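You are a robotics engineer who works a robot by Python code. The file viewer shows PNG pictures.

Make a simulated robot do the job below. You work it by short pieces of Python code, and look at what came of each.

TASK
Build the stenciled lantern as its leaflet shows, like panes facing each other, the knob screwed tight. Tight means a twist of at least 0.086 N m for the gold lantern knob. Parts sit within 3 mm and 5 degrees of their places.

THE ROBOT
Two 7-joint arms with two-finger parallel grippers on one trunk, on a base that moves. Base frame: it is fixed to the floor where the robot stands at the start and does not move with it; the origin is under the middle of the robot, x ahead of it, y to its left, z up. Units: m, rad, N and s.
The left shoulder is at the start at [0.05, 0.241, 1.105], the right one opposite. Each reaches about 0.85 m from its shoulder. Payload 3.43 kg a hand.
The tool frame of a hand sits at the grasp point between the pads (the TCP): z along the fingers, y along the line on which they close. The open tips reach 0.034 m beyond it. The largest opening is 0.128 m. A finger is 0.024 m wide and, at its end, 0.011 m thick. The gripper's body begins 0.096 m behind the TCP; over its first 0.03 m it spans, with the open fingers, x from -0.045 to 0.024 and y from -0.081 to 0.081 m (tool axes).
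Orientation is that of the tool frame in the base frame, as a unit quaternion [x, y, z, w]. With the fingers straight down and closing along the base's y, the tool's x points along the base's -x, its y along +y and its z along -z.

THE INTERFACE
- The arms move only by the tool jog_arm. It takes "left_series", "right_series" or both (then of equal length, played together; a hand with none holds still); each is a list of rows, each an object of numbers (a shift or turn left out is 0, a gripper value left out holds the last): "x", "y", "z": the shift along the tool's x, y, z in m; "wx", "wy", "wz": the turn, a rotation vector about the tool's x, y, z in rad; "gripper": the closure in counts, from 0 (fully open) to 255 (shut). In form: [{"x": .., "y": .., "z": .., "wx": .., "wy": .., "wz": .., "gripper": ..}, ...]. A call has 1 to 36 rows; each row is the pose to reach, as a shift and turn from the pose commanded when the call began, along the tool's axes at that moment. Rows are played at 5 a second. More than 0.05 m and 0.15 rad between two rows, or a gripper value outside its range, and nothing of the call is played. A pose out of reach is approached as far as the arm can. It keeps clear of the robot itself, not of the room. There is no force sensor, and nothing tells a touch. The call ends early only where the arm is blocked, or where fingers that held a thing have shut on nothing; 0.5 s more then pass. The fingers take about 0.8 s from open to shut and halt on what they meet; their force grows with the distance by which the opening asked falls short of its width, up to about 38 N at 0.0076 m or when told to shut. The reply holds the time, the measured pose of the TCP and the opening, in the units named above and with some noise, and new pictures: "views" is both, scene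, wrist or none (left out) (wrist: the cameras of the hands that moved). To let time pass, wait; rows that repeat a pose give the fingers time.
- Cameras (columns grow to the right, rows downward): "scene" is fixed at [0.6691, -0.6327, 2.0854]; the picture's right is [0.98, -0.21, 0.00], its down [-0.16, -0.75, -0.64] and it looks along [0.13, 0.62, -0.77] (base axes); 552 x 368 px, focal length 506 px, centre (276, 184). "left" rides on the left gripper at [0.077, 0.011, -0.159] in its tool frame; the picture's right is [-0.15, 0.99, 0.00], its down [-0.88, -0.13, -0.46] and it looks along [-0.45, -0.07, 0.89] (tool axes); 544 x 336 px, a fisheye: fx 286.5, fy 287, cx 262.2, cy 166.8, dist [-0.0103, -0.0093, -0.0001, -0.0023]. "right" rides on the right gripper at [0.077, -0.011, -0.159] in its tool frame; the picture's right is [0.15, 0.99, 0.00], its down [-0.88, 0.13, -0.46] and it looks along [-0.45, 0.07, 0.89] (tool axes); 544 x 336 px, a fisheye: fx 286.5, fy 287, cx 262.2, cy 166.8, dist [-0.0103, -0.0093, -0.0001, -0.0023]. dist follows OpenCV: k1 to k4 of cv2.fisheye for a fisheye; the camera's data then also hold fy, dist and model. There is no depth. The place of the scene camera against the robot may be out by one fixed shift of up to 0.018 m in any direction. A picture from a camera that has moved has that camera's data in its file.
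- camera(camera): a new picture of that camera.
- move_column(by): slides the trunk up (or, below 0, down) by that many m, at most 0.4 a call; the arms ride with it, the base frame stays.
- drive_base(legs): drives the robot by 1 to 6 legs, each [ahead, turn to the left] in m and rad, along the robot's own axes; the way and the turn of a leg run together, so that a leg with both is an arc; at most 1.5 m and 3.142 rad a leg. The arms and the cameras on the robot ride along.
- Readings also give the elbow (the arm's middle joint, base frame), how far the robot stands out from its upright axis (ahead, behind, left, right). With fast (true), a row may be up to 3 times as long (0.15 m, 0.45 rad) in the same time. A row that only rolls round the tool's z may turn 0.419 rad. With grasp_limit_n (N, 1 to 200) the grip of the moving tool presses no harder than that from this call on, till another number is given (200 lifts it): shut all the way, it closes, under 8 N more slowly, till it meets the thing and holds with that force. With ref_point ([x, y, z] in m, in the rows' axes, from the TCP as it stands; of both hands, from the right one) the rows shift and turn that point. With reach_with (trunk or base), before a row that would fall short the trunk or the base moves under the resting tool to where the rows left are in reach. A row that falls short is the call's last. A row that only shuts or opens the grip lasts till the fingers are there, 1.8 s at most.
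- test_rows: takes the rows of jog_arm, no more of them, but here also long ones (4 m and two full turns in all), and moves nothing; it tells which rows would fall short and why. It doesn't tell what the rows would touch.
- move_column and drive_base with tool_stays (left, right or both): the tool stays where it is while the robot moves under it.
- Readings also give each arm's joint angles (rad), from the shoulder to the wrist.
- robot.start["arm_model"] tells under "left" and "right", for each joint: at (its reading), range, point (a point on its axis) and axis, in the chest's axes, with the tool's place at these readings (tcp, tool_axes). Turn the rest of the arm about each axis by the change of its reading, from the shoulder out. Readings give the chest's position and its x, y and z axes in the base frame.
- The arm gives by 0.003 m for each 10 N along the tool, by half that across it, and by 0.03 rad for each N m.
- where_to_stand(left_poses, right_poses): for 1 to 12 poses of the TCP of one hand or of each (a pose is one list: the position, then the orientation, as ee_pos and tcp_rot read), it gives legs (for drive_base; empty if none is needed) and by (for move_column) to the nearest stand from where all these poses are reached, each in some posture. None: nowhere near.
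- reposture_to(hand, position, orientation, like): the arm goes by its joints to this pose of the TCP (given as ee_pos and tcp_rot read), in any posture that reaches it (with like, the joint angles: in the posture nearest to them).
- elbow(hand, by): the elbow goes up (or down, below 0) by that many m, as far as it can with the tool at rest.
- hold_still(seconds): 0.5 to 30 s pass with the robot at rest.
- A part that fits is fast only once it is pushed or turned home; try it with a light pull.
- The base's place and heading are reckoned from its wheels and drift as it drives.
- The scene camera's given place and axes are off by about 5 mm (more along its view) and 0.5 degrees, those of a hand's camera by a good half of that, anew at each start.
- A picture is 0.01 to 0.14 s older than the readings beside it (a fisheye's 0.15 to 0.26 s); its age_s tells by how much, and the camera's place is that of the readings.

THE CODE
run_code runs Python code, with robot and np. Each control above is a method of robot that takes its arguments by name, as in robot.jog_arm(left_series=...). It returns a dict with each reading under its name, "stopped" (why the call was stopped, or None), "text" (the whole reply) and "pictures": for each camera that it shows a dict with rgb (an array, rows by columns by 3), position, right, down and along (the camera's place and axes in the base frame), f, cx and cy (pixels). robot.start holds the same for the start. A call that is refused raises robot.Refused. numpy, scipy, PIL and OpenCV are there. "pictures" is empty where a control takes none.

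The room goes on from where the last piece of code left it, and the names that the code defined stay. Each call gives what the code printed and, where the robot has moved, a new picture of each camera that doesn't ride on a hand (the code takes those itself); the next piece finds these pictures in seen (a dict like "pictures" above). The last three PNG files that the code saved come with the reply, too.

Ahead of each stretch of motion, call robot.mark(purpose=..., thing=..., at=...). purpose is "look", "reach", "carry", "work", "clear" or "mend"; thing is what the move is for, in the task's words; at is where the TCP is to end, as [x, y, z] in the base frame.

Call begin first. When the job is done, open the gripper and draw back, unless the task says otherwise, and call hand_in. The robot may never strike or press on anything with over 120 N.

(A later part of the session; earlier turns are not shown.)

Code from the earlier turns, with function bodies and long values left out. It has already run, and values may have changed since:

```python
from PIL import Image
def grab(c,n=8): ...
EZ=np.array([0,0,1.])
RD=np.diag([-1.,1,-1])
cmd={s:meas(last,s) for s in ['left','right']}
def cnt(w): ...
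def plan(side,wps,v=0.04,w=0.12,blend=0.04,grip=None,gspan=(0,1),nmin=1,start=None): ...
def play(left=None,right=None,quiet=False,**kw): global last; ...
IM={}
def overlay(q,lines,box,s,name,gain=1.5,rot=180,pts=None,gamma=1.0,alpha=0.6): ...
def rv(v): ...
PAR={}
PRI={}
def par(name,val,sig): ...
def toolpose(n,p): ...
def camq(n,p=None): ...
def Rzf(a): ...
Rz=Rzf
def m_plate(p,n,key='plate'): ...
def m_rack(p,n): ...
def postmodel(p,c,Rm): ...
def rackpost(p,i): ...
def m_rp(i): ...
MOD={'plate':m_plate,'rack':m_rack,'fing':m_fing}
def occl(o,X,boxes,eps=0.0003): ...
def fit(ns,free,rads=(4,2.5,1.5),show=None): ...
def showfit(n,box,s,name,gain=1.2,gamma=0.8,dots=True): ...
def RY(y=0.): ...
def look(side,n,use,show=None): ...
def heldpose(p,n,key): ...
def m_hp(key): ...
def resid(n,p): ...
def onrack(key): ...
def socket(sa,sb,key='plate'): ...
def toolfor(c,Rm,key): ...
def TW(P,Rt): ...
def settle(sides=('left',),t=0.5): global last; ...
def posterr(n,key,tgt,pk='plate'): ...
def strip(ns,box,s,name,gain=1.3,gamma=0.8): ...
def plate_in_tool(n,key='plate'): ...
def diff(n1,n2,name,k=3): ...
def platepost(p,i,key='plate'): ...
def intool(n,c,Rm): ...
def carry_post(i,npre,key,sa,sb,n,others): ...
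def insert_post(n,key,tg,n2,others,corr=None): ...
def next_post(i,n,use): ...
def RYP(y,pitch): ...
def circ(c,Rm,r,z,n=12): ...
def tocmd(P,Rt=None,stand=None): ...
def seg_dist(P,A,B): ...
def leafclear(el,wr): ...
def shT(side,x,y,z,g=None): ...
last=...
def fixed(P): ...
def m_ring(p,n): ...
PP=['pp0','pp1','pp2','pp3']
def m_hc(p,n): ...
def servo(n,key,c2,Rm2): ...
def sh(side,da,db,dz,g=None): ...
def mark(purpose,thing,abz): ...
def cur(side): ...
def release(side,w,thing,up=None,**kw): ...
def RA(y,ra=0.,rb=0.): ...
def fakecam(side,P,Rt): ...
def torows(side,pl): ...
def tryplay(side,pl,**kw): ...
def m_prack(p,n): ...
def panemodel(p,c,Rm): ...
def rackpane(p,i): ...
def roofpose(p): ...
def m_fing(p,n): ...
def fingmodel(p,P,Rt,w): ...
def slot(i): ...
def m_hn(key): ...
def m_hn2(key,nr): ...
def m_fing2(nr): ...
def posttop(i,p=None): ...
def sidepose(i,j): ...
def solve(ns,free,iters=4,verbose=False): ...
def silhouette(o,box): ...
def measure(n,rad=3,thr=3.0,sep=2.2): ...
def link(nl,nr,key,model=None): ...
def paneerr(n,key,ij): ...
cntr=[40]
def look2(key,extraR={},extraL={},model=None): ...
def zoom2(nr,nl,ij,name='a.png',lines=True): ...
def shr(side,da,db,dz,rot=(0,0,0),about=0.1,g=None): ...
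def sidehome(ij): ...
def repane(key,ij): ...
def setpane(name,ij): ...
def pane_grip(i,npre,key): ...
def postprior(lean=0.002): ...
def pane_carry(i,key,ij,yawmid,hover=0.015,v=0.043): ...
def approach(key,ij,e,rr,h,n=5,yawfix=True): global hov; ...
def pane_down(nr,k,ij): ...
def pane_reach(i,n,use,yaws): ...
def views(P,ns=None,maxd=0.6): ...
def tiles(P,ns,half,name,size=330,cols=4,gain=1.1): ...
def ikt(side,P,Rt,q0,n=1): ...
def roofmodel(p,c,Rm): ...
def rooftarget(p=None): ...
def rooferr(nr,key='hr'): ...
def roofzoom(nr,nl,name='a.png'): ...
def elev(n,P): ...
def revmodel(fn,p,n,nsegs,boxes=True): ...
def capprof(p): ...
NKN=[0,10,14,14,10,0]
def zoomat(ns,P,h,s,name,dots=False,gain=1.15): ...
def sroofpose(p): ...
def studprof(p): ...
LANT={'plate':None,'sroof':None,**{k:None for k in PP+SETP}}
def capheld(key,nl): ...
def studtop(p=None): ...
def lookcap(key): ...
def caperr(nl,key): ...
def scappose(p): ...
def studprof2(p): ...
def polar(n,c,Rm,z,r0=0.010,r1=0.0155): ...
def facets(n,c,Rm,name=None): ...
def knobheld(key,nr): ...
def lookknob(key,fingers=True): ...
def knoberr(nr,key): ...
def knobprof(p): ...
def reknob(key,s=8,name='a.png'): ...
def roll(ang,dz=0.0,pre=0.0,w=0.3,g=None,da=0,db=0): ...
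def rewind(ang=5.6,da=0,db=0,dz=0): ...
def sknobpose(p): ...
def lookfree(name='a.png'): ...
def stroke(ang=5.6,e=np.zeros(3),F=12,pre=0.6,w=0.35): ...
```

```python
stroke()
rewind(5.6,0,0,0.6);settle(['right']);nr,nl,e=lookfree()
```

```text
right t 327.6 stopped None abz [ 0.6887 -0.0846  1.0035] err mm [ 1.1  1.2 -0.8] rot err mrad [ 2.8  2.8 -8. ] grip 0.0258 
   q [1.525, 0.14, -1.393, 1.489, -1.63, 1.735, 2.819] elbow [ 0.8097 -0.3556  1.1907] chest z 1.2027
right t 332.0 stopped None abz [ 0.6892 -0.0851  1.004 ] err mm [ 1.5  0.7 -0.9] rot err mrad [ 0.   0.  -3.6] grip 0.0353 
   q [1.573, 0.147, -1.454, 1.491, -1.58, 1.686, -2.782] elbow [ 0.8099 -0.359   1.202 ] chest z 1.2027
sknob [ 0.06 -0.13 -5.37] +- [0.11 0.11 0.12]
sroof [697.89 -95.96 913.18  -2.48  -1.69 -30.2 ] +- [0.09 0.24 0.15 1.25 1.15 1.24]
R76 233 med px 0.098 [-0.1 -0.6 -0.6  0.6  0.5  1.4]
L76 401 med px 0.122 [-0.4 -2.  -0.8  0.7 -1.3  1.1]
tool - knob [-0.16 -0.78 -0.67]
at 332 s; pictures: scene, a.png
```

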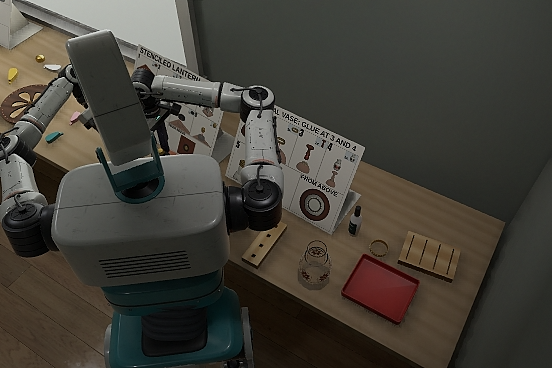

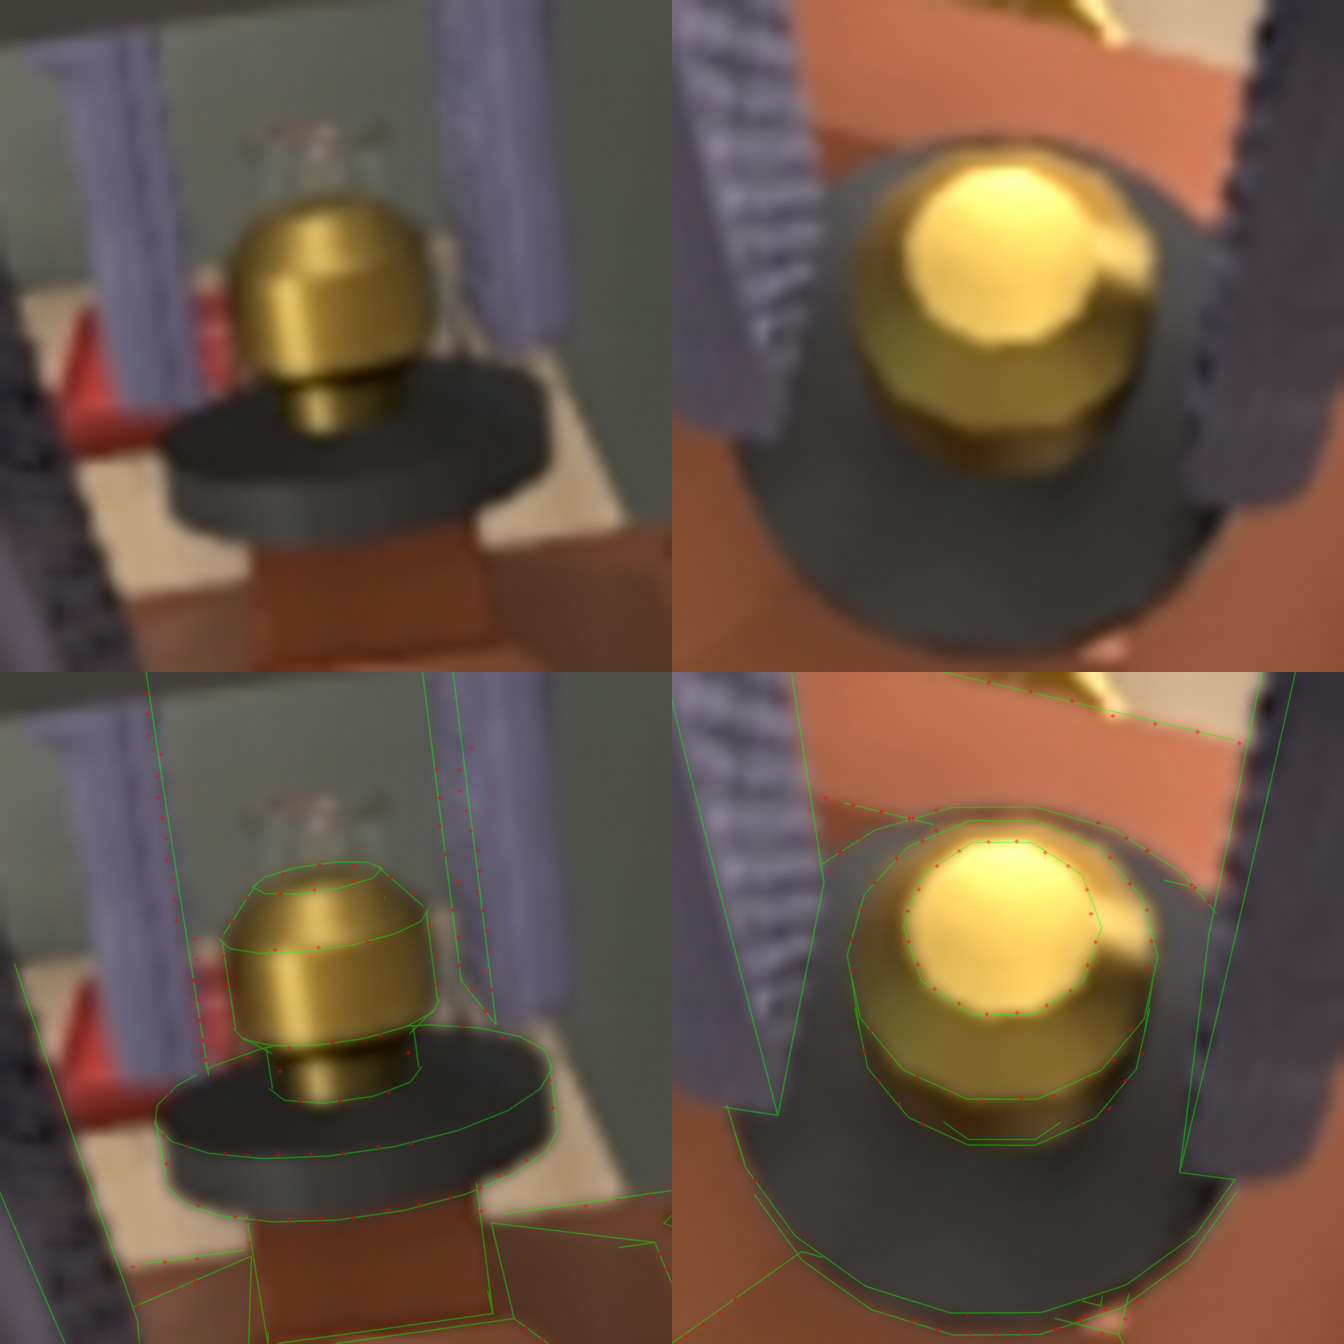

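```python
from scipy.ndimage import gaussian_filter1d
def phase(n,c,Rm,show=False):
    """vertex phase (deg, mod 30) of the knob in frame Rm, from the top rim and the waist's upper rim"""
    out=[];ims=[]
    cam=Rm.T@(camq(n)['position']-c);az=np.arctan2(cam[1],cam[0])
    for z,r0,half in [(PAR['knob_d'][5],PAR['knob_d'][4],np.pi),(PAR['knob_d'][3],PAR['knob_d'][2],1.05)]:
        im,rr_,th=polar(n,c,Rm,z,r0-0.002,r0+0.002)
        g=np.linalg.norm(im[12:]-im[:-12],axis=2);r2=rr_[6:-6];g=g*np.exp(-0.5*((r2-r0)/0.002)**2)[:,None]
        w=np.maximum(g-0.7*g.max(0),0);re=(w*r2[:,None]).sum(0)/w.sum(0)
        d=np.clip(re-gaussian_filter1d(re,10,mode='wrap'),-3e-4,3e-4)
        wt=np.minimum(g.max(0),15)*(np.abs(np.angle(np.exp(1j*(th-az))))<=half)
        F=(wt*d*np.exp(12j*th)).sum()/wt.sum()*2;out.append(F)
    return [(round(float(abs(F))*1e3,2),round(float(np.degrees(np.angle(F)))/12,1)) for F in out+[sum(out)]]
for n,key in [('Rk1','hk'),('R69','hk'),('R70','hk_70'),('R71','hk_71'),('R72','hk_72')]:
    c,Rm=heldpose(PAR,n,key);print(n,'tool',phase(n,c,Rm),'world',phase(n,c,np.eye(3))[-1])
for n,c in [('R73',[0.69798,-0.09597,-3.53]),('R74',[0.69799,-0.09604,-3.55]),('R75',[0.6973,-0.0958,-4.48]),('R76',[0.69795,-0.09609,-5.43])]:
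    print(n,phase(n,np.array([c[0]-0.0001,c[1]+0.0001,studtop()[2]+c[2]*1e-3]),np.eye(3)))
print(np.degrees(-5.6)%30)
```

```text
Rk1 tool [(0.08, -2.0), (0.14, -0.4), (0.21, -1.0)] world (0.21, -0.6)
R69 tool [(0.08, -3.3), (0.13, 0.9), (0.19, -0.6)] world (0.2, 3.1)
R70 tool [(0.08, -3.3), (0.16, 0.5), (0.22, -0.7)] world (0.22, 3.1)
R71 tool [(0.06, 0.2), (0.2, -0.2), (0.25, -0.1)] world (0.25, 4.4)
R72 tool [(0.07, -1.5), (0.09, 2.4), (0.15, 0.7)] world (0.14, 14.4)
R73 [(0.07, -14.7), (0.12, 13.8), (0.19, 14.4)]
R74 [(0.07, -14.8), (0.18, 13.7), (0.25, 14.1)]
R75 [(0.05, -5.3), (0.12, -6.1), (0.18, -5.8)]
R76 [(0.08, 0.7), (0.14, 1.7), (0.22, 1.4)]
9.143634726739037
at 332 s; pictures: none, as the robot has not moved
```

```python
def status(show=True):
    """fit of roof+knob while gripped or free; returns dict"""
    cntr[0]+=1;nr,nl='R%d'%cntr[0],'L%d'%cntr[0]
    look('right',nr,{'fing':[],'sknob':None,**LANT});MOD['fing@'+nr]=m_fing2(nr)
    look('left',nl,{'fing':[],'sknob':None,'fing@'+nr:[],**LANT})
    for n in (nl,nr): PRI['d_'+n]=(np.zeros(6),np.r_[[0.0008]*3,[0.0015]*3])
    fit([nr,nl],['sknob','sroof'],rads=(4,2.5,1.5),show=[])
    P,Rt=toolpose(nr,PAR);c=sknobpose(PAR)[0];e=(P+Rt@np.array([0,-0.00015,0.0399])-c)*1e3
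    pt=phase(nr,c,Rt@RD)[-1];pw=phase(nr,c,np.eye(3))[-1];m=float(np.median(np.abs(resid(nl,PAR))))*0.35
    s=dict(nr=nr,nl=nl,e=np.round(e,2),depth=round(PAR['sknob'][2]*1e3,2),roof=np.round(PAR['sroof']*1e3,1),ptool=pt,pworld=pw,res=round(m,2),w=last['right_grip_width'])
    print(s)
    if show: zoomat([nl,nr],studtop()+[0,0,0.003],42,8,'a.png',True,gain=1.3)
    return s
def dph(a,b): return (a-b+15)%30-15
p_ref=phase(nr,sknobpose(PAR)[0],toolpose(nr,PAR)[1]@RD)[-1][1];print(p_ref)
stroke(2.8,F=8,pre=0.5);settle(['right']);s=status()
ok=abs(dph(s['ptool'][1],p_ref))<4 and s['roof'][5]>-38 and s['res']<0.2
if ok:
    play(right=roll(2.8,dz=0.45,w=0.35),quiet=True);settle(['right']);s=status()
```

```text
-3.7
right t 335.5 stopped None abz [ 0.6891 -0.0844  1.0022] err mm [ 1.4  1.4 -1.8] rot err mrad [-4.9 -3.5  0.7] grip 0.0258 
   q [1.566, 0.14, -1.44, 1.482, -1.588, 1.705, 0.014] elbow [ 0.8084 -0.3547  1.1977] chest z 1.1991
right t 336.0 stopped None abz [ 0.6891 -0.0843  1.0022] err mm [ 1.5  1.4 -1.8] rot err mrad [-3.3 -2.3  0.7] grip 0.0258 
   q [1.564, 0.14, -1.44, 1.482, -1.588, 1.705, 0.014] elbow [ 0.8084 -0.3547  1.1977] chest z 1.1991
R77 255 med px 0.11 [-1.  -0.2 -0.1 -0.7 -0.3  5.2]
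L77 350 med px 0.149 [-1.  -2.1 -0.8  0.3 -2.   2.8]
{'nr': 'R77', 'nl': 'L77', 'e': array([-0.25,  0.36, -1.59]), 'depth': np.float64(-5.56), 'roof': array([697.2, -96.4, 913.2,  -0.3,  -3. , -50.8]), 'ptool': (0.14, -6.8), 'pworld': (0.16, -12.3), 'res': 0.15, 'w': 0.0258}
at 336 s; pictures: scene, a.png
```

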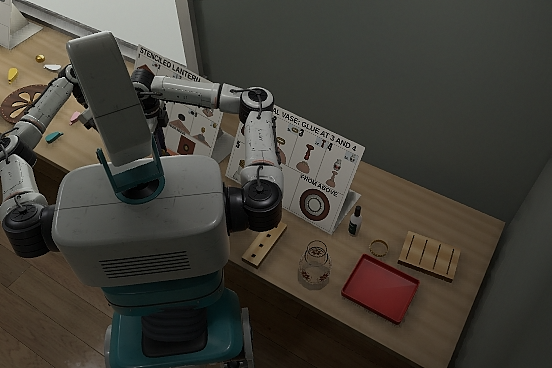

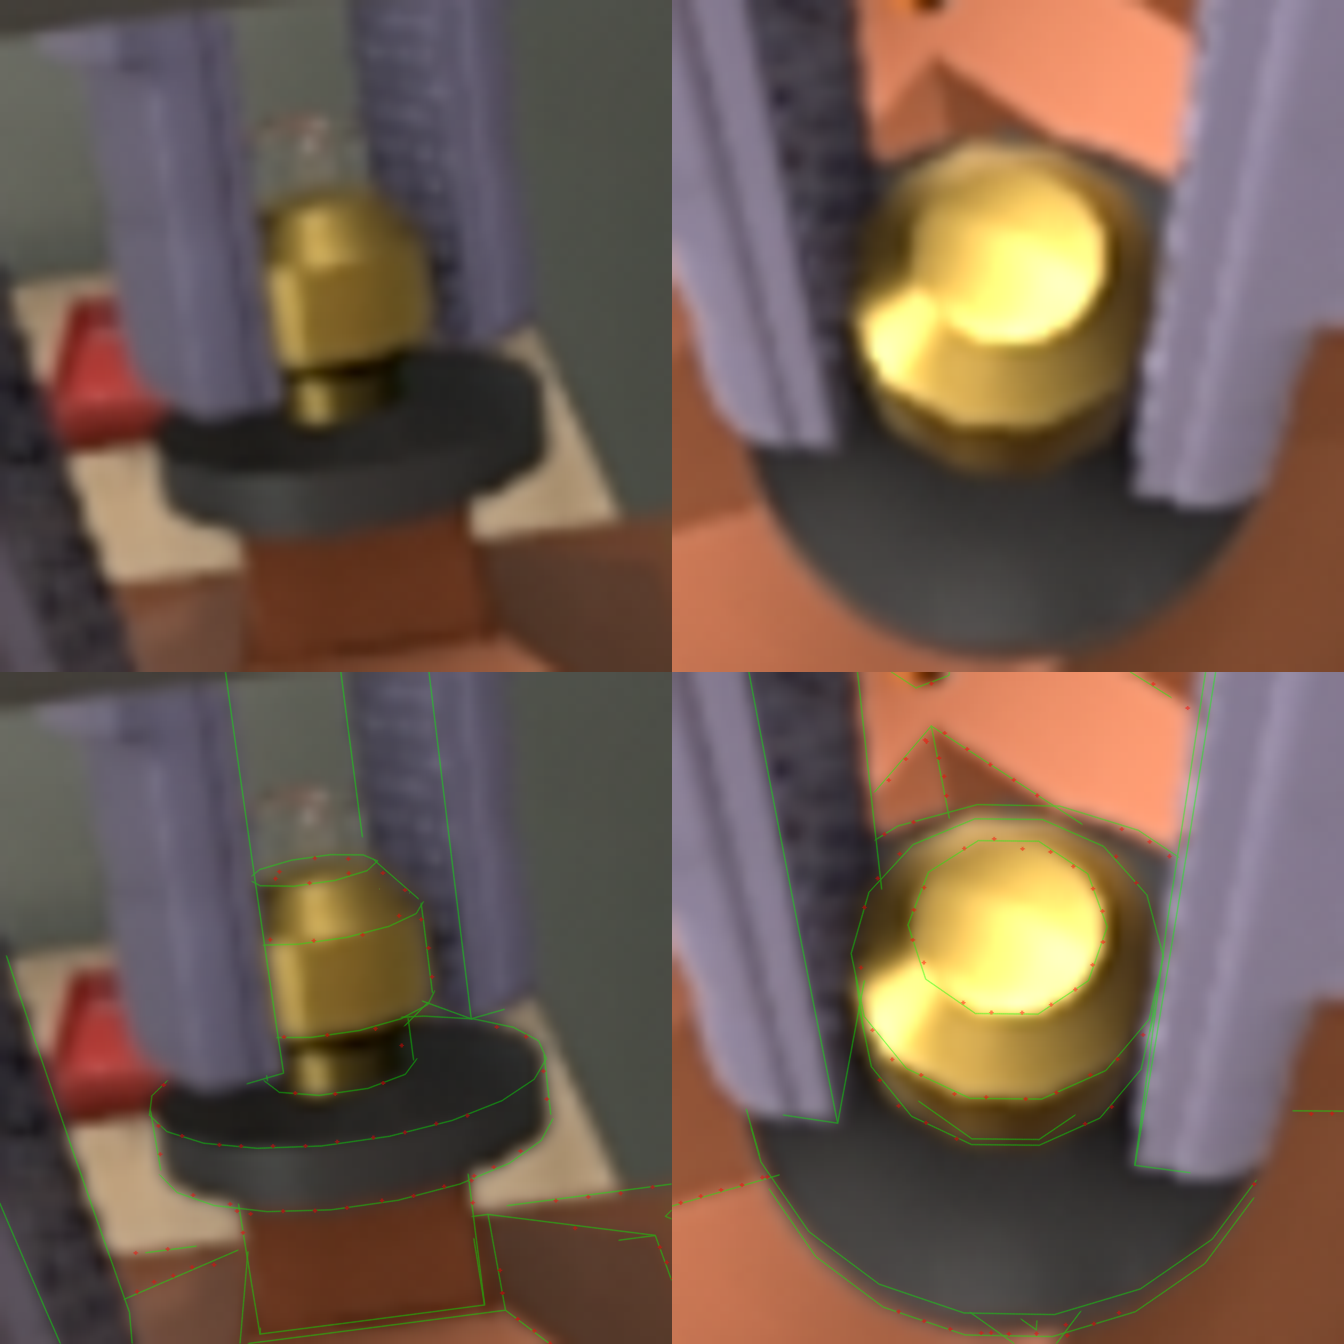

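```python
nr,nl=s['nr'],s['nl']
print(PAR['plate'],PRI['plate'])
plate0=PAR['plate'].copy()
PRI['plate']=(plate0.copy(),np.array([.0007,.0007,.0001,.03]));PRI['sroof'][1][5]=0.05;PRI['sroof'][1][:2]=0.001;postprior(0.015)
fit([nr,nl],['plate','sroof','sknob']+PP,rads=(4,2.5,1.5))
box=(190,0,360,220)
Image.fromarray(np.concatenate([overlay(IM['L76'],[],box,4,None,gain=1.2),overlay(IM[nl],[],box,4,None,gain=1.2)],1)).save('a.png')
showfit(nr,(120,0,420,260),4,'b.png',dots=False);None
```

```text
[ 0.6982 -0.0967  0.7841 -0.0218] (array([ 0.695, -0.09 ,  0.78 ,  0.   ]), array([0.02, 0.02, 0.01, 0.05]))
plate [698.21 -96.31 784.02 -25.67] +- [0.44 0.44 0.09 3.55]
sroof [697.79 -95.93 913.25  -0.29  -1.   -58.78] +- [0.41 0.44 0.18 1.25 1.25 1.47]
sknob [-0.03  0.06 -5.61] +- [0.11 0.13 0.15]
pp0 [0.  0.  0.4 0.  0.  0. ] +- [ 0.3  0.3  0.2 15.  15.  15. ]
pp1 [0.  0.  0.4 0.  0.  0. ] +- [ 0.3  0.3  0.2 15.  15.  15. ]
pp2 [ 0.17  0.05  0.39  4.08  3.06 -6.93] +- [ 0.18  0.24  0.19 12.55  3.31 12.99]
pp3 [-0.06  0.15  0.33  4.51  3.1   5.77] +- [ 0.19  0.24  0.19 12.7   3.71 13.7 ]
R77 258 med px 0.104 [-0.4  0.3  0.  -0.5 -0.1 -0.5]
L77 348 med px 0.118 [ 0.2 -1.7 -0.8  0.6  0.4  0.5]
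at 336 s; pictures: a.png, b.png
```

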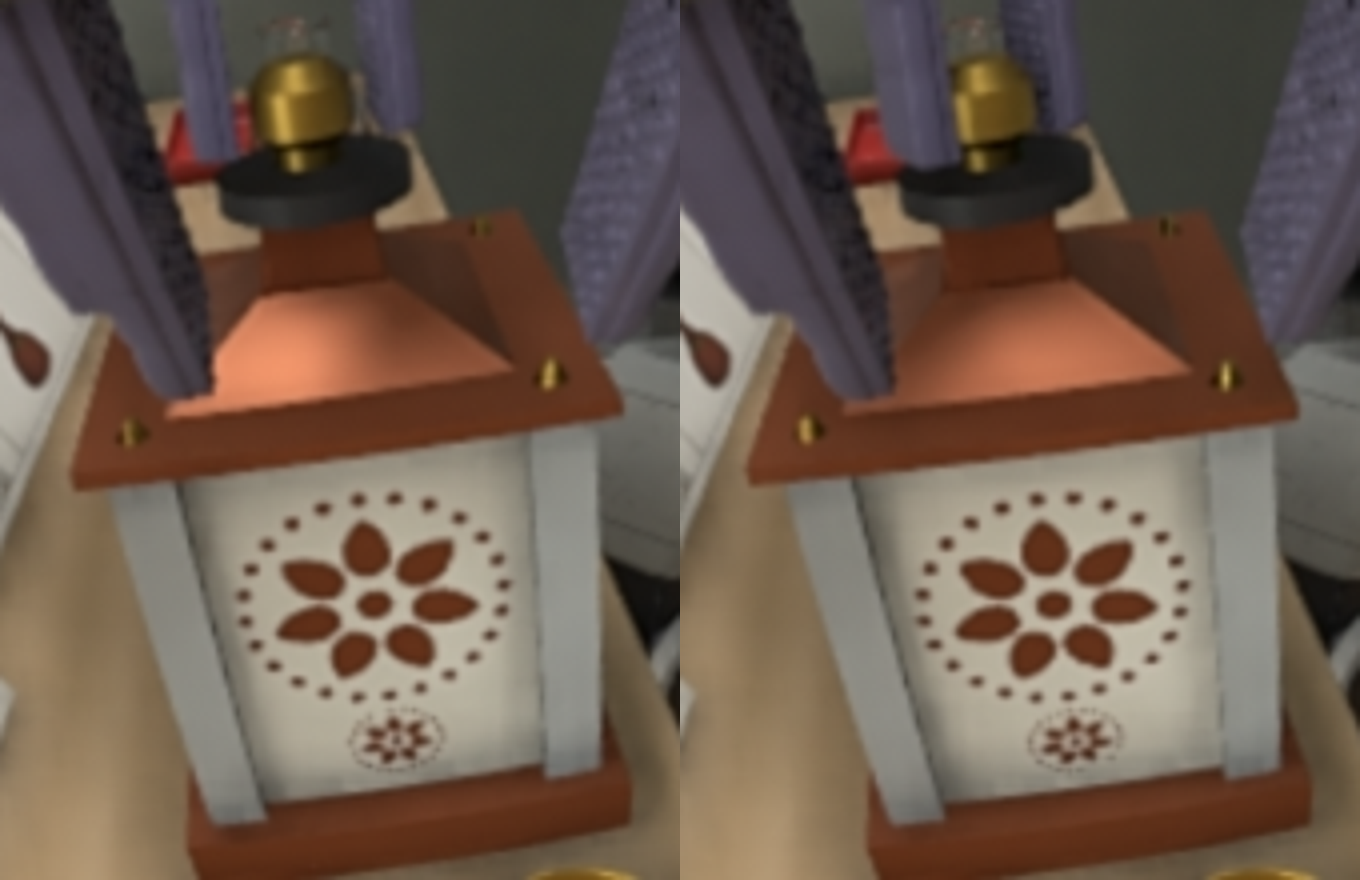

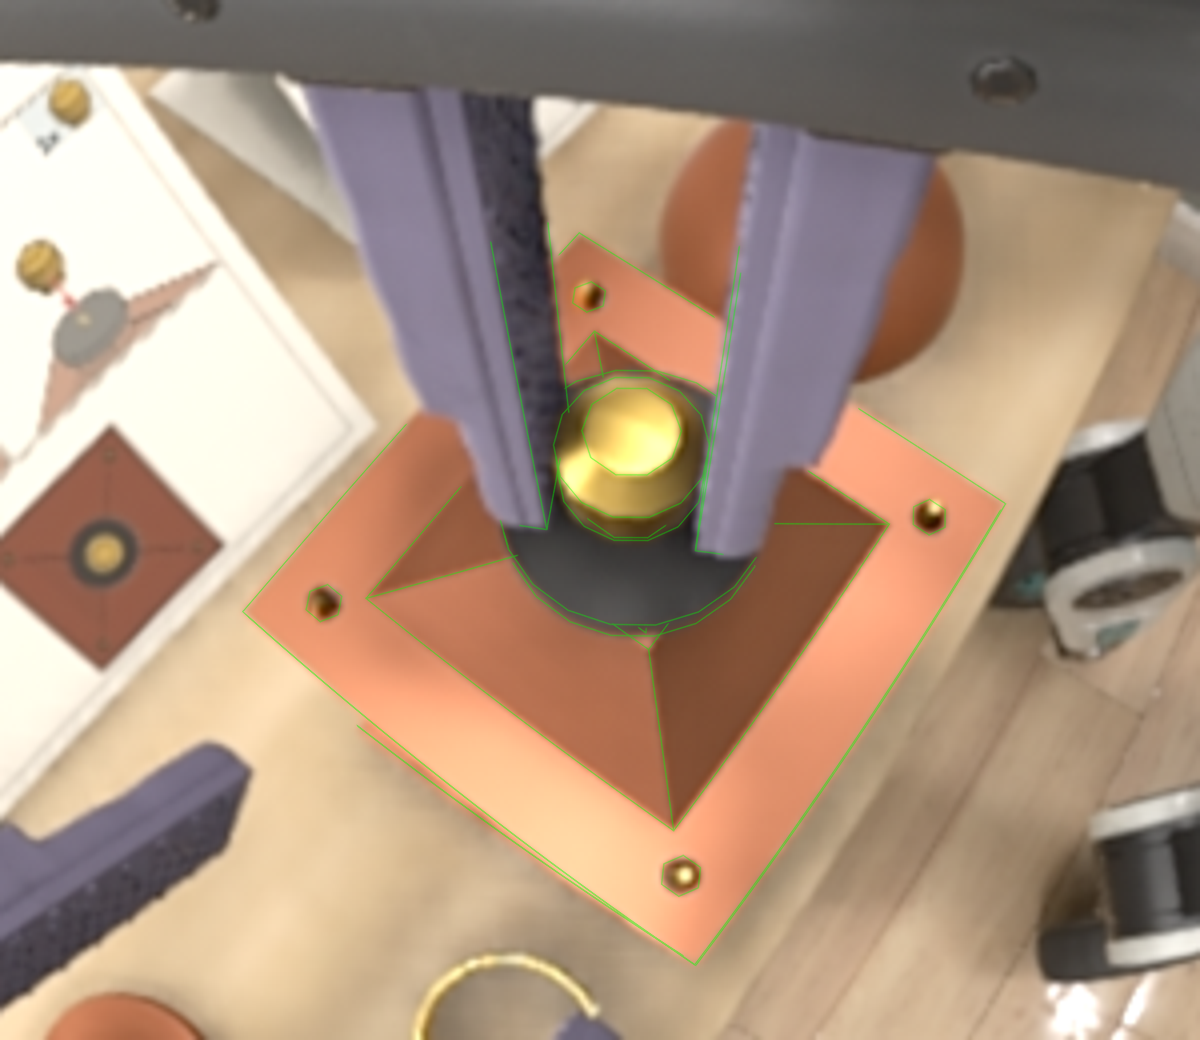

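```python
def status(show=True):
    cntr[0]+=1;nr,nl='R%d'%cntr[0],'L%d'%cntr[0]
    look('right',nr,{'fing':[],'sknob':None,**LANT});MOD['fing@'+nr]=m_fing2(nr)
    look('left',nl,{'fing':[],'sknob':None,'fing@'+nr:[],**LANT})
    for n in (nl,nr): PRI['d_'+n]=(np.zeros(6),np.r_[[0.0008]*3,[0.0015]*3])
    fit([nr,nl],['sknob','sroof','plate']+PP,rads=(4,2.5,1.5),show=[])
    P,Rt=toolpose(nr,PAR);c=sknobpose(PAR)[0];e=(P+Rt@np.array([0,-0.00015,0.0399])-c)*1e3
    pt=phase(nr,c,Rt@RD);pw=phase(nr,c,sroofpose(PAR)[1])
    s=dict(nr=nr,nl=nl,e=np.round(e,2),depth=round(float(PAR['sknob'][2])*1e3,2),roof=np.round(PAR['sroof']*1e3,1),plate=np.round(PAR['plate']*1e3,1),pp2=np.round(PAR['pp2']*1e3,1),pp3=np.round(PAR['pp3']*1e3,1),ptool=pt,proof=pw,w=last['right_grip_width'])
    for k_,v in s.items(): print(' ',k_,v)
    if show: zoomat([nl,nr],studtop()+[0,0,0.003],42,8,'a.png',True,gain=1.3)
    return s
print('before: roof-frame phase',phase(nr,sknobpose(PAR)[0],sroofpose(PAR)[1]))
P1,Rc=cmd['right']
pl=[(P1,Rc,255),(P1-EZ*0.001,Rc,None),(P1-EZ*0.002,Rc@Rz(0.05),None)]+[(P1-EZ*0.002,Rc@Rz(a),None) for a in (0.15,0.25,0.34,0.40)]
play(right=pl,grasp_limit_n=22,quiet=True);settle(['right']);s=status()
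```

```text
before: roof-frame phase [(0.03, -11.3), (0.12, -8.6), (0.15, -9.2)]
right t 338.3 stopped None abz [ 0.6879 -0.0846  1.0027] err mm [0.2 1.2 0.7] rot err mrad [ 0.8 -1.8 -4. ] grip 0.0257 
   q [1.539, 0.138, -1.419, 1.484, -1.618, 1.716, 0.414] elbow [ 0.8101 -0.3539  1.1949] chest z 1.2033
R78 241 med px 0.113 [ 0.3  0.8 -0.8  0.1 -0.9  0.2]
L78 360 med px 0.117 [ 0.1 -2.  -0.6  0.4  0.1 -0.2]
  nr R78
  nl L78
  e [-0.06  1.28 -1.91]
  depth -5.66
  roof [697.4 -96.  913.3  -1.1   0.5 -64.4]
  plate [697.9 -96.4 784.  -26.1]
  pp2 [ 0.2  0.   0.4  5.3  4.1 -6.9]
  pp3 [-0.1  0.2  0.3  5.3  3.1  6.9]
  ptool [(0.05, 1.8), (0.18, 2.9), (0.23, 2.7)]
  proof [(0.04, 6.8), (0.18, 8.4), (0.23, 8.1)]
  w 0.0257
at 338 s; pictures: scene, a.png
```

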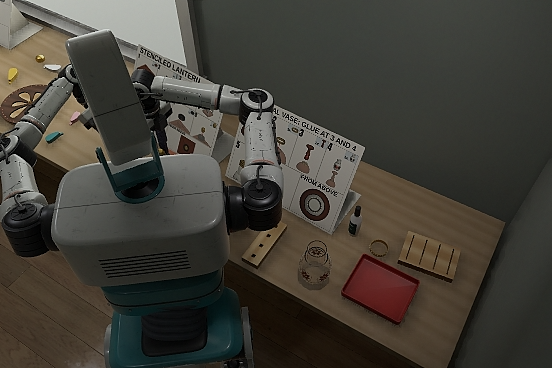

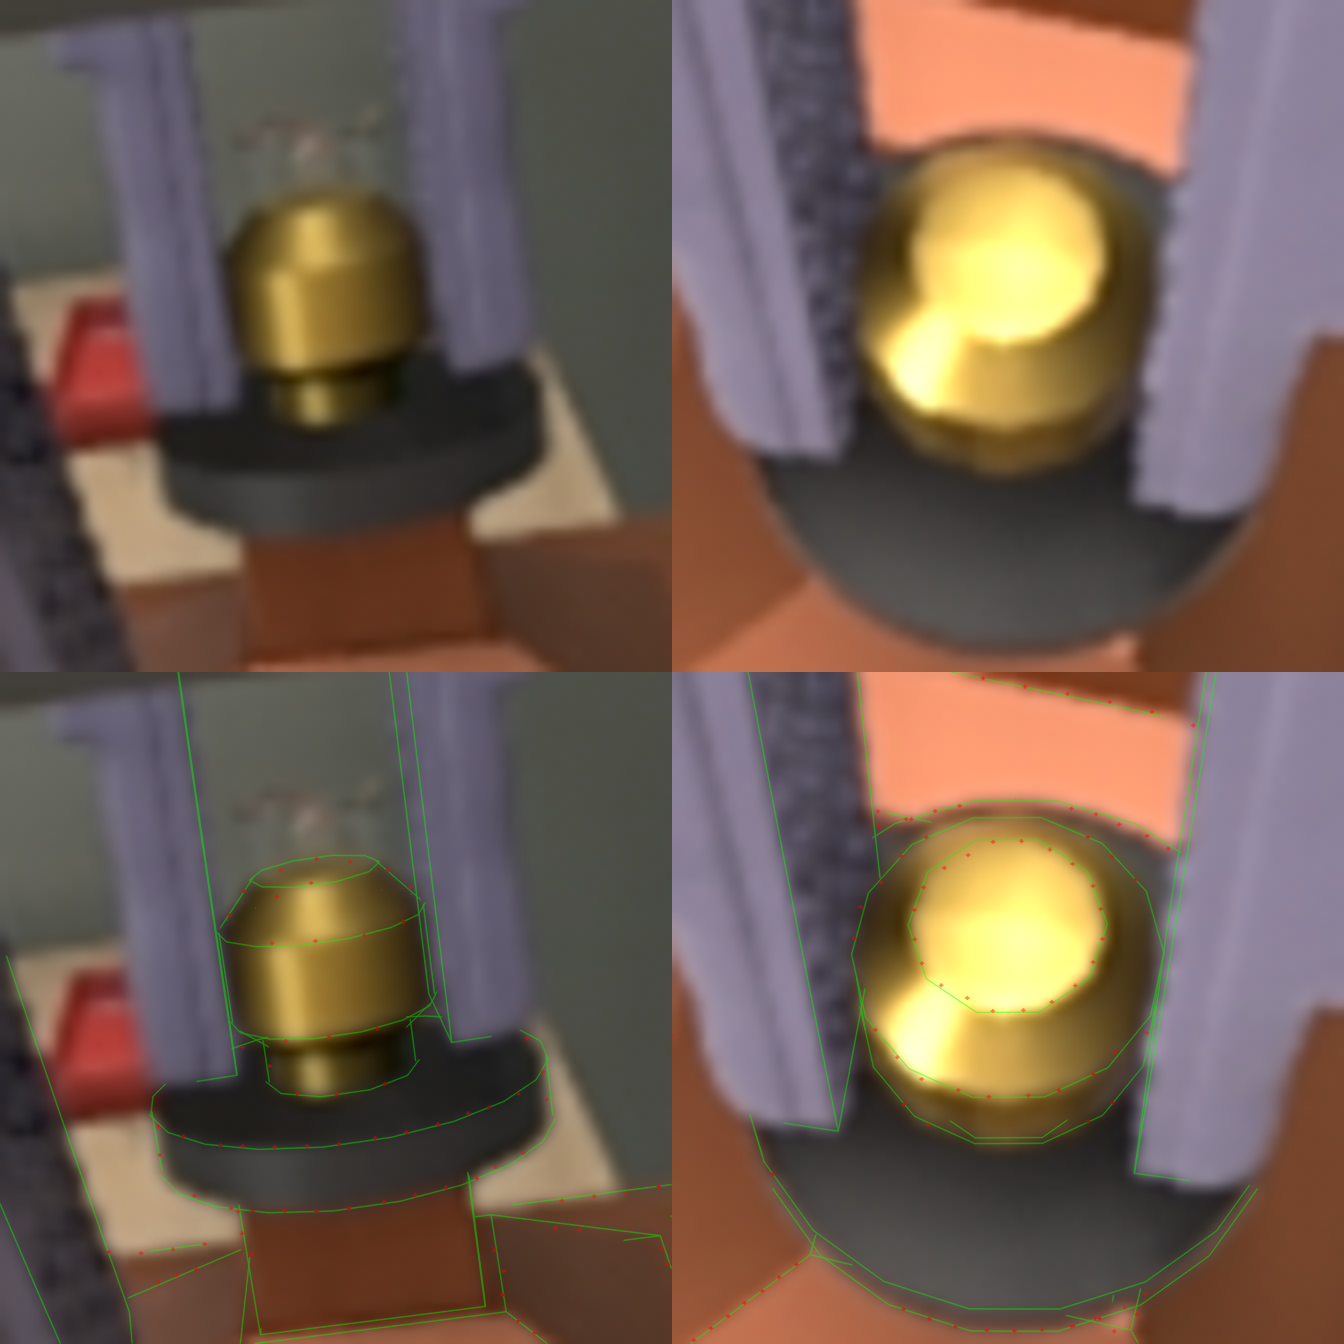

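```python
P1,Rc=cmd['right']
play(right=[(P1,Rc@Rz(a),None) for a in (0.05,0.13,0.2,0.25)],quiet=True);settle(['right']);s=status()
```

```text
right t 340.0 stopped None abz [ 0.6891 -0.0862  1.0012] err mm [ 1.4 -0.4 -0.8] rot err mrad [ 5.  -2.7  1.3] grip 0.0251 
   q [1.536, 0.141, -1.415, 1.492, -1.621, 1.716, 0.663] elbow [ 0.8089 -0.3567  1.1962] chest z 1.2033
R79 241 med px 0.133 [-0.2  1.1  0.1  0.3 -1.   0.3]
L79 356 med px 0.119 [ 0.3 -2.  -0.7  0.6  0.8 -0.2]
  nr R79
  nl L79
  e [ 0.07  0.6  -2.06]
  depth -5.63
  roof [697.5 -96.2 913.2  -1.4  -0.5 -64.4]
  plate [698.1 -96.6 784.  -26.7]
  pp2 [ 0.2  0.   0.4  5.7  2.9 -7.4]
  pp3 [-0.1  0.1  0.3  3.8  2.6  6. ]
  ptool [(0.06, -10.3), (0.08, -7.1), (0.14, -8.4)]
  proof [(0.06, 10.5), (0.08, 14.5), (0.13, 12.8)]
  w 0.0251
at 340 s; pictures: scene, a.png
```

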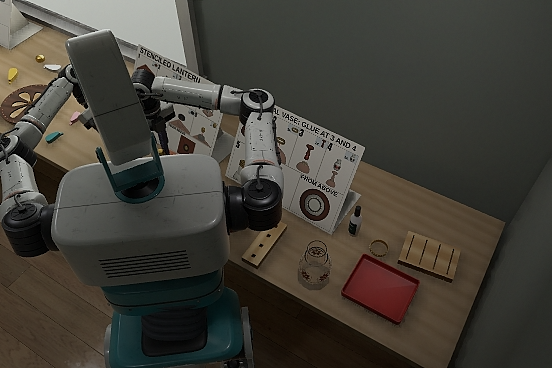

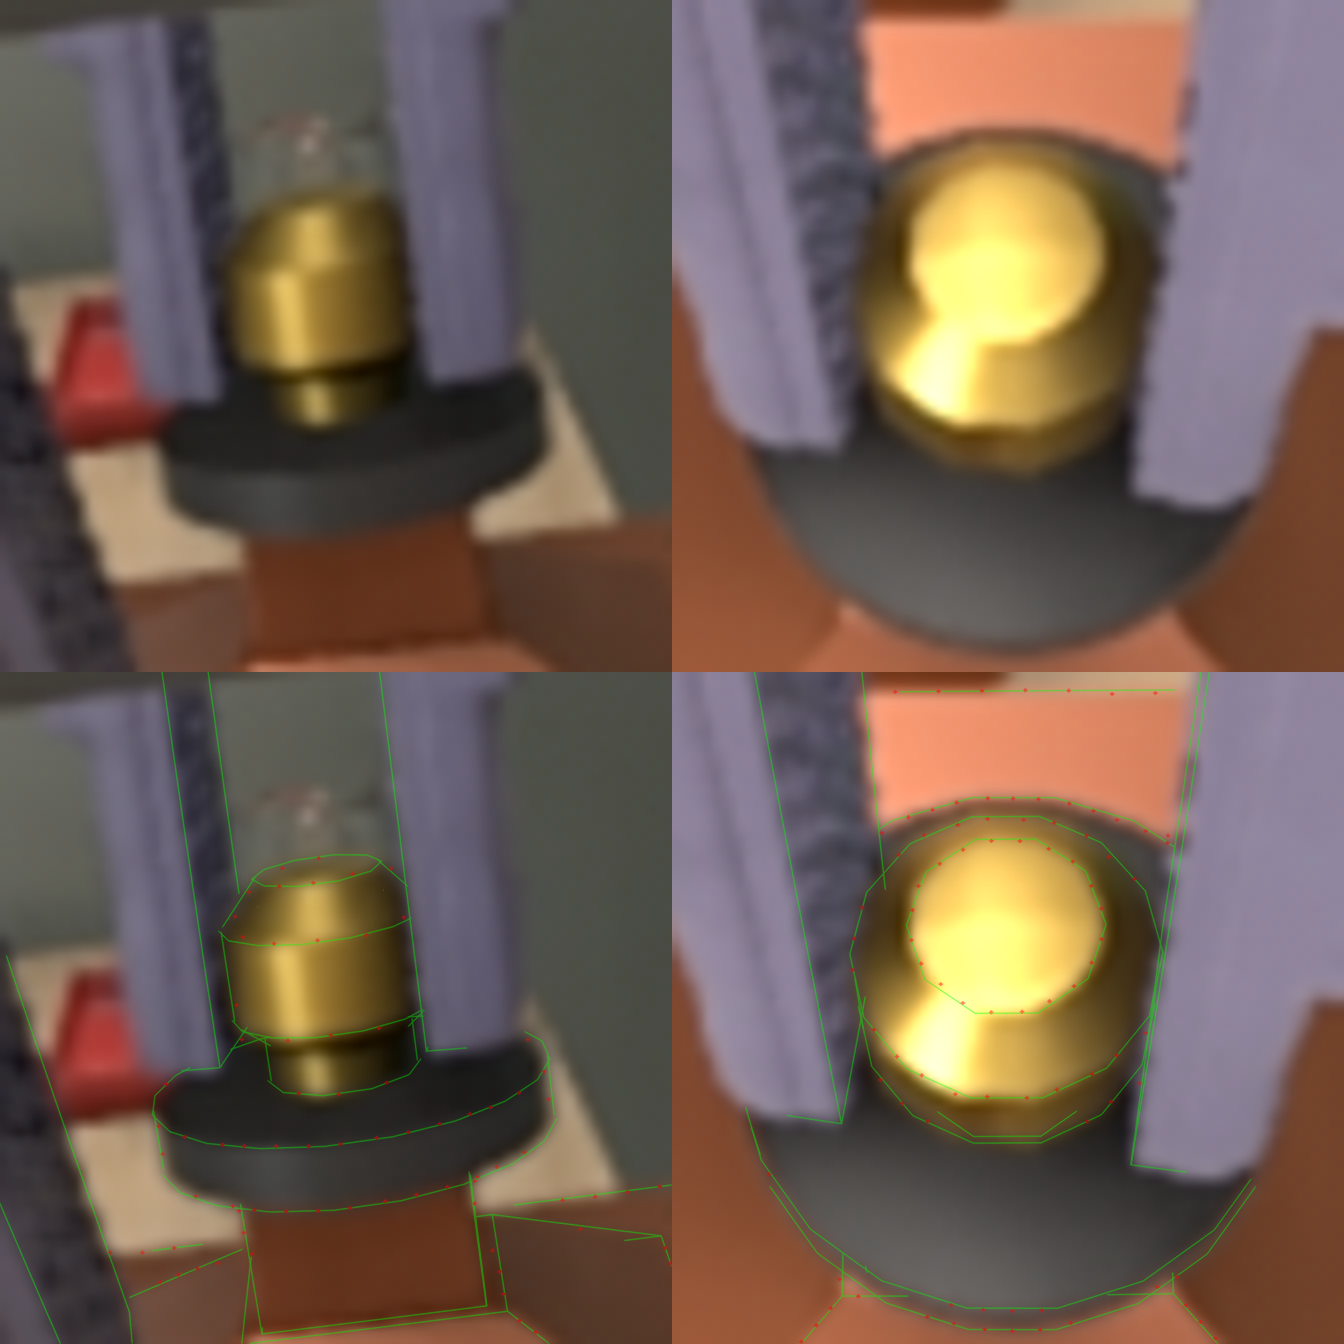

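```python
P1,Rc=cmd['right'];P2=P1+EZ*0.0015
play(right=[(P2,Rc@Rz(-0.01),None),(P2,Rc@Rz(-0.025),None),(P2,Rc@Rz(-0.036),None)],quiet=True)
mark('clear','gold lantern knob',[0.70,-0.27,1.05])
play(right=[(P2,Rc@Rz(-0.036),cnt(0.05))],quiet=True);settle(['right']);s=status()
```

```text
right t 342.1 stopped None abz [ 0.6893 -0.0861  1.0011] err mm [ 1.7 -0.3 -2.4] rot err mrad [ 3.8  1.2 -5.1] grip 0.0501 
   q [1.536, 0.143, -1.415, 1.492, -1.62, 1.714, 0.634] elbow [ 0.8098 -0.3576  1.1943] chest z 1.2033
R80 254 med px 0.132 [-0.3  1.1  0.5  0.6 -1.4 -0.3]
L80 362 med px 0.128 [ 0.3 -2.  -0.7  0.4  1.   0.3]
  nr R80
  nl L80
  e [ 0.01  0.39 -1.98]
  depth -5.69
  roof [697.5 -96.  913.2  -1.5   0.4 -34.1]
  plate [698.1 -96.7 784.  -24.5]
  pp2 [ 0.2  0.1  0.4  0.5 -1.5 -6.3]
  pp3 [-0.1  0.2  0.3  6.7 -1.8 12.5]
  ptool [(0.1, -8.6), (0.17, -11.0), (0.25, -10.1)]
  proof [(0.1, 12.4), (0.16, 10.1), (0.25, 11.0)]
  w 0.0501
at 342 s; pictures: scene, a.png
```

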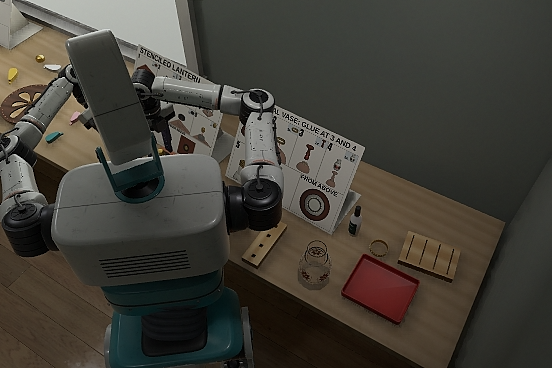

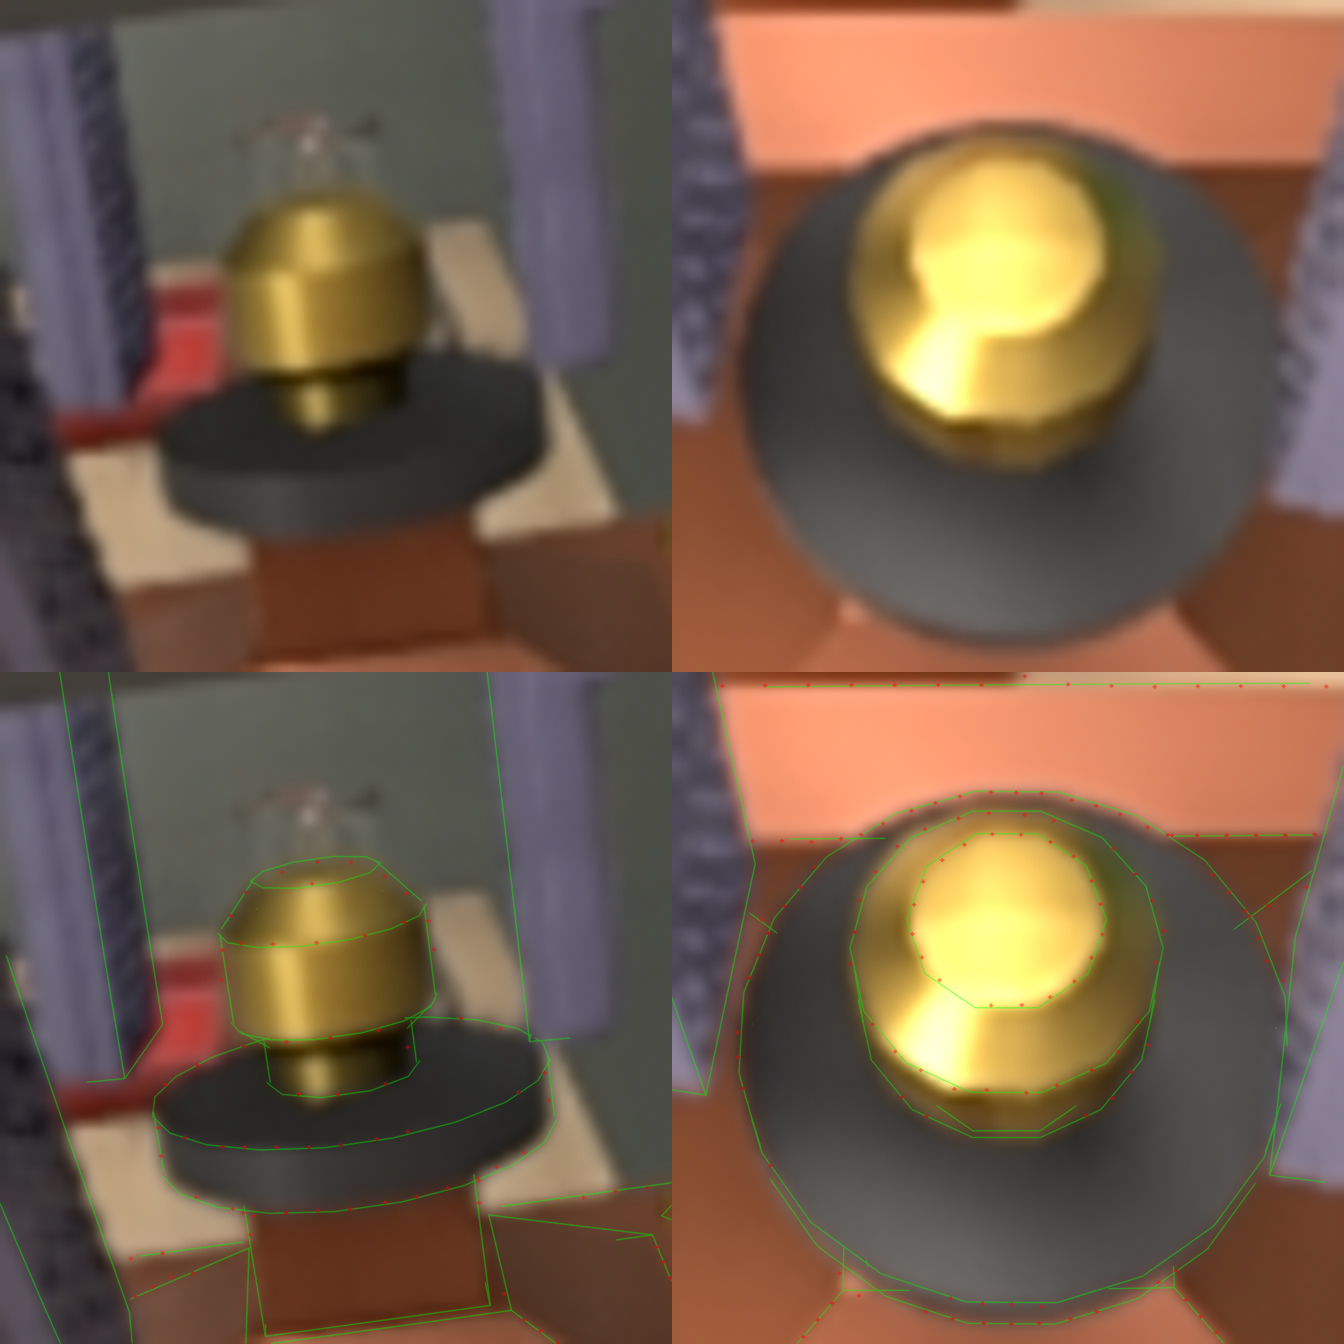

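```python
p0,R0_=cur('right');Pe=[0.70,-0.30,1.05]
mark('clear','gold lantern knob',Pe)
plr=plan('right',[tocmd([p0[0],p0[1],1.052],R0_),tocmd([0.70,-0.16,1.056],R0_),tocmd(Pe,RA(-2.6))],v=0.025,w=0.12,blend=0.015,grip=0.07,gspan=(0.2,0.8))
pL,RL=cur('left')
pll=plan('left',[tocmd([0.64,0.09,1.03],RA(-np.pi/2-0.02,-0.45))],v=0.012,w=0.05)
print(len(plr),len(pll));n_=max(len(plr),len(pll))
t=robot.test_rows(left_series=torows('left',pll+[pll[-1]]*(n_-len(pll))),right_series=torows('right',plr+[plr[-1]]*(n_-len(plr))))['text'];print(t)
assert t.startswith('every')
play(left=pll,right=plr,quiet=True);settle(['left','right'])
look('right','Rend',{'fing':[],'sknob':None,**LANT},'a.png');look('left','Lend',{'fing':[],'sknob':None,**LANT},'b.png')
postprior(0.01)
fit(['Rend','Lend','R80','L80'],['plate','sroof','scap','sknob']+PP,rads=(4,2.5,1.5))
print(phase('Rend',sknobpose(PAR)[0],sroofpose(PAR)[1]))
q0=robot.start['pictures']['scene'];q1=grab('scene',6)
Image.fromarray(np.clip(np.concatenate([q0['rgb'],q1['rgb']],0)*1.6,0,255).astype(np.uint8)).resize((1104,1472),Image.BICUBIC).save('c.png')
```

```text
13 10
every row is in reach
left t 345.7 stopped None abz [0.6225 0.0985 1.0288] err mm [-0.6  0.2 -1.2] rot err mrad [-2.   4.   3.4] grip 0.068 
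   q [1.482, 0.616, -1.258, 1.143, 1.854, -1.833, -1.653] elbow [0.3366 0.1155 1.1861] chest z 1.2015
right t 345.7 stopped None abz [ 0.6993 -0.2876  1.0468] err mm [-0.9  1.1 -3.2] rot err mrad [ 0.   0.  -4.6] grip 0.0687 
   q [1.7, 0.745, -1.395, 2.243, -1.33, 1.716, 1.658] elbow [ 0.8671 -0.5315  1.2354] chest z 1.2015
plate [697.59 -96.   783.99 -26.19] +- [0.29 0.28 0.09 1.67]
sroof [696.88 -96.04 912.91  -1.5   -1.4  -34.14] +- [0.26 0.27 0.13 1.16 1.18 1.11]
scap [-0.39 -0.22  0.4 ] +- [0.1  0.1  0.11]
sknob [ 0.19 -0.06 -5.61] +- [0.12 0.13 0.12]
pp0 [ 0.07  0.12  0.4   0.19 -0.52  1.03] +- [ 0.26  0.21  0.2   6.71  7.74 11.13]
pp1 [0.  0.  0.4 0.  0.  0. ] +- [ 0.3  0.3  0.2 10.  10.  15. ]
pp2 [  0.09   0.1    0.36  -2.18  -2.46 -11.75] +- [ 0.16  0.21  0.18  7.53  2.46 11.84]
pp3 [-0.27  0.15  0.31  5.41 -0.84 15.53] +- [ 0.16  0.22  0.18  7.13  2.2  13.09]
Rend 175 med px 0.09 [ 0.6 -0.1  0.3 -1.1  0.1 -0.6]
Lend 314 med px 0.124 [-0.  -0.2  0.2  0.3  0.  -0.2]
R80 254 med px 0.122 [-0.9  1.1  0.3  0.4 -1.6 -0.3]
L80 368 med px 0.133 [-0.4 -1.6 -0.7  1.6  0.7 -0.1]
code126:9: RuntimeWarning: invalid value encountered in divide
  w=np.maximum(g-0.7*g.max(0),0);re=(w*r2[:,None]).sum(0)/w.sum(0)
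[(nan, nan), (nan, nan), (nan, nan)]
at 346 s; pictures: scene, a.png, b.png, c.png
```

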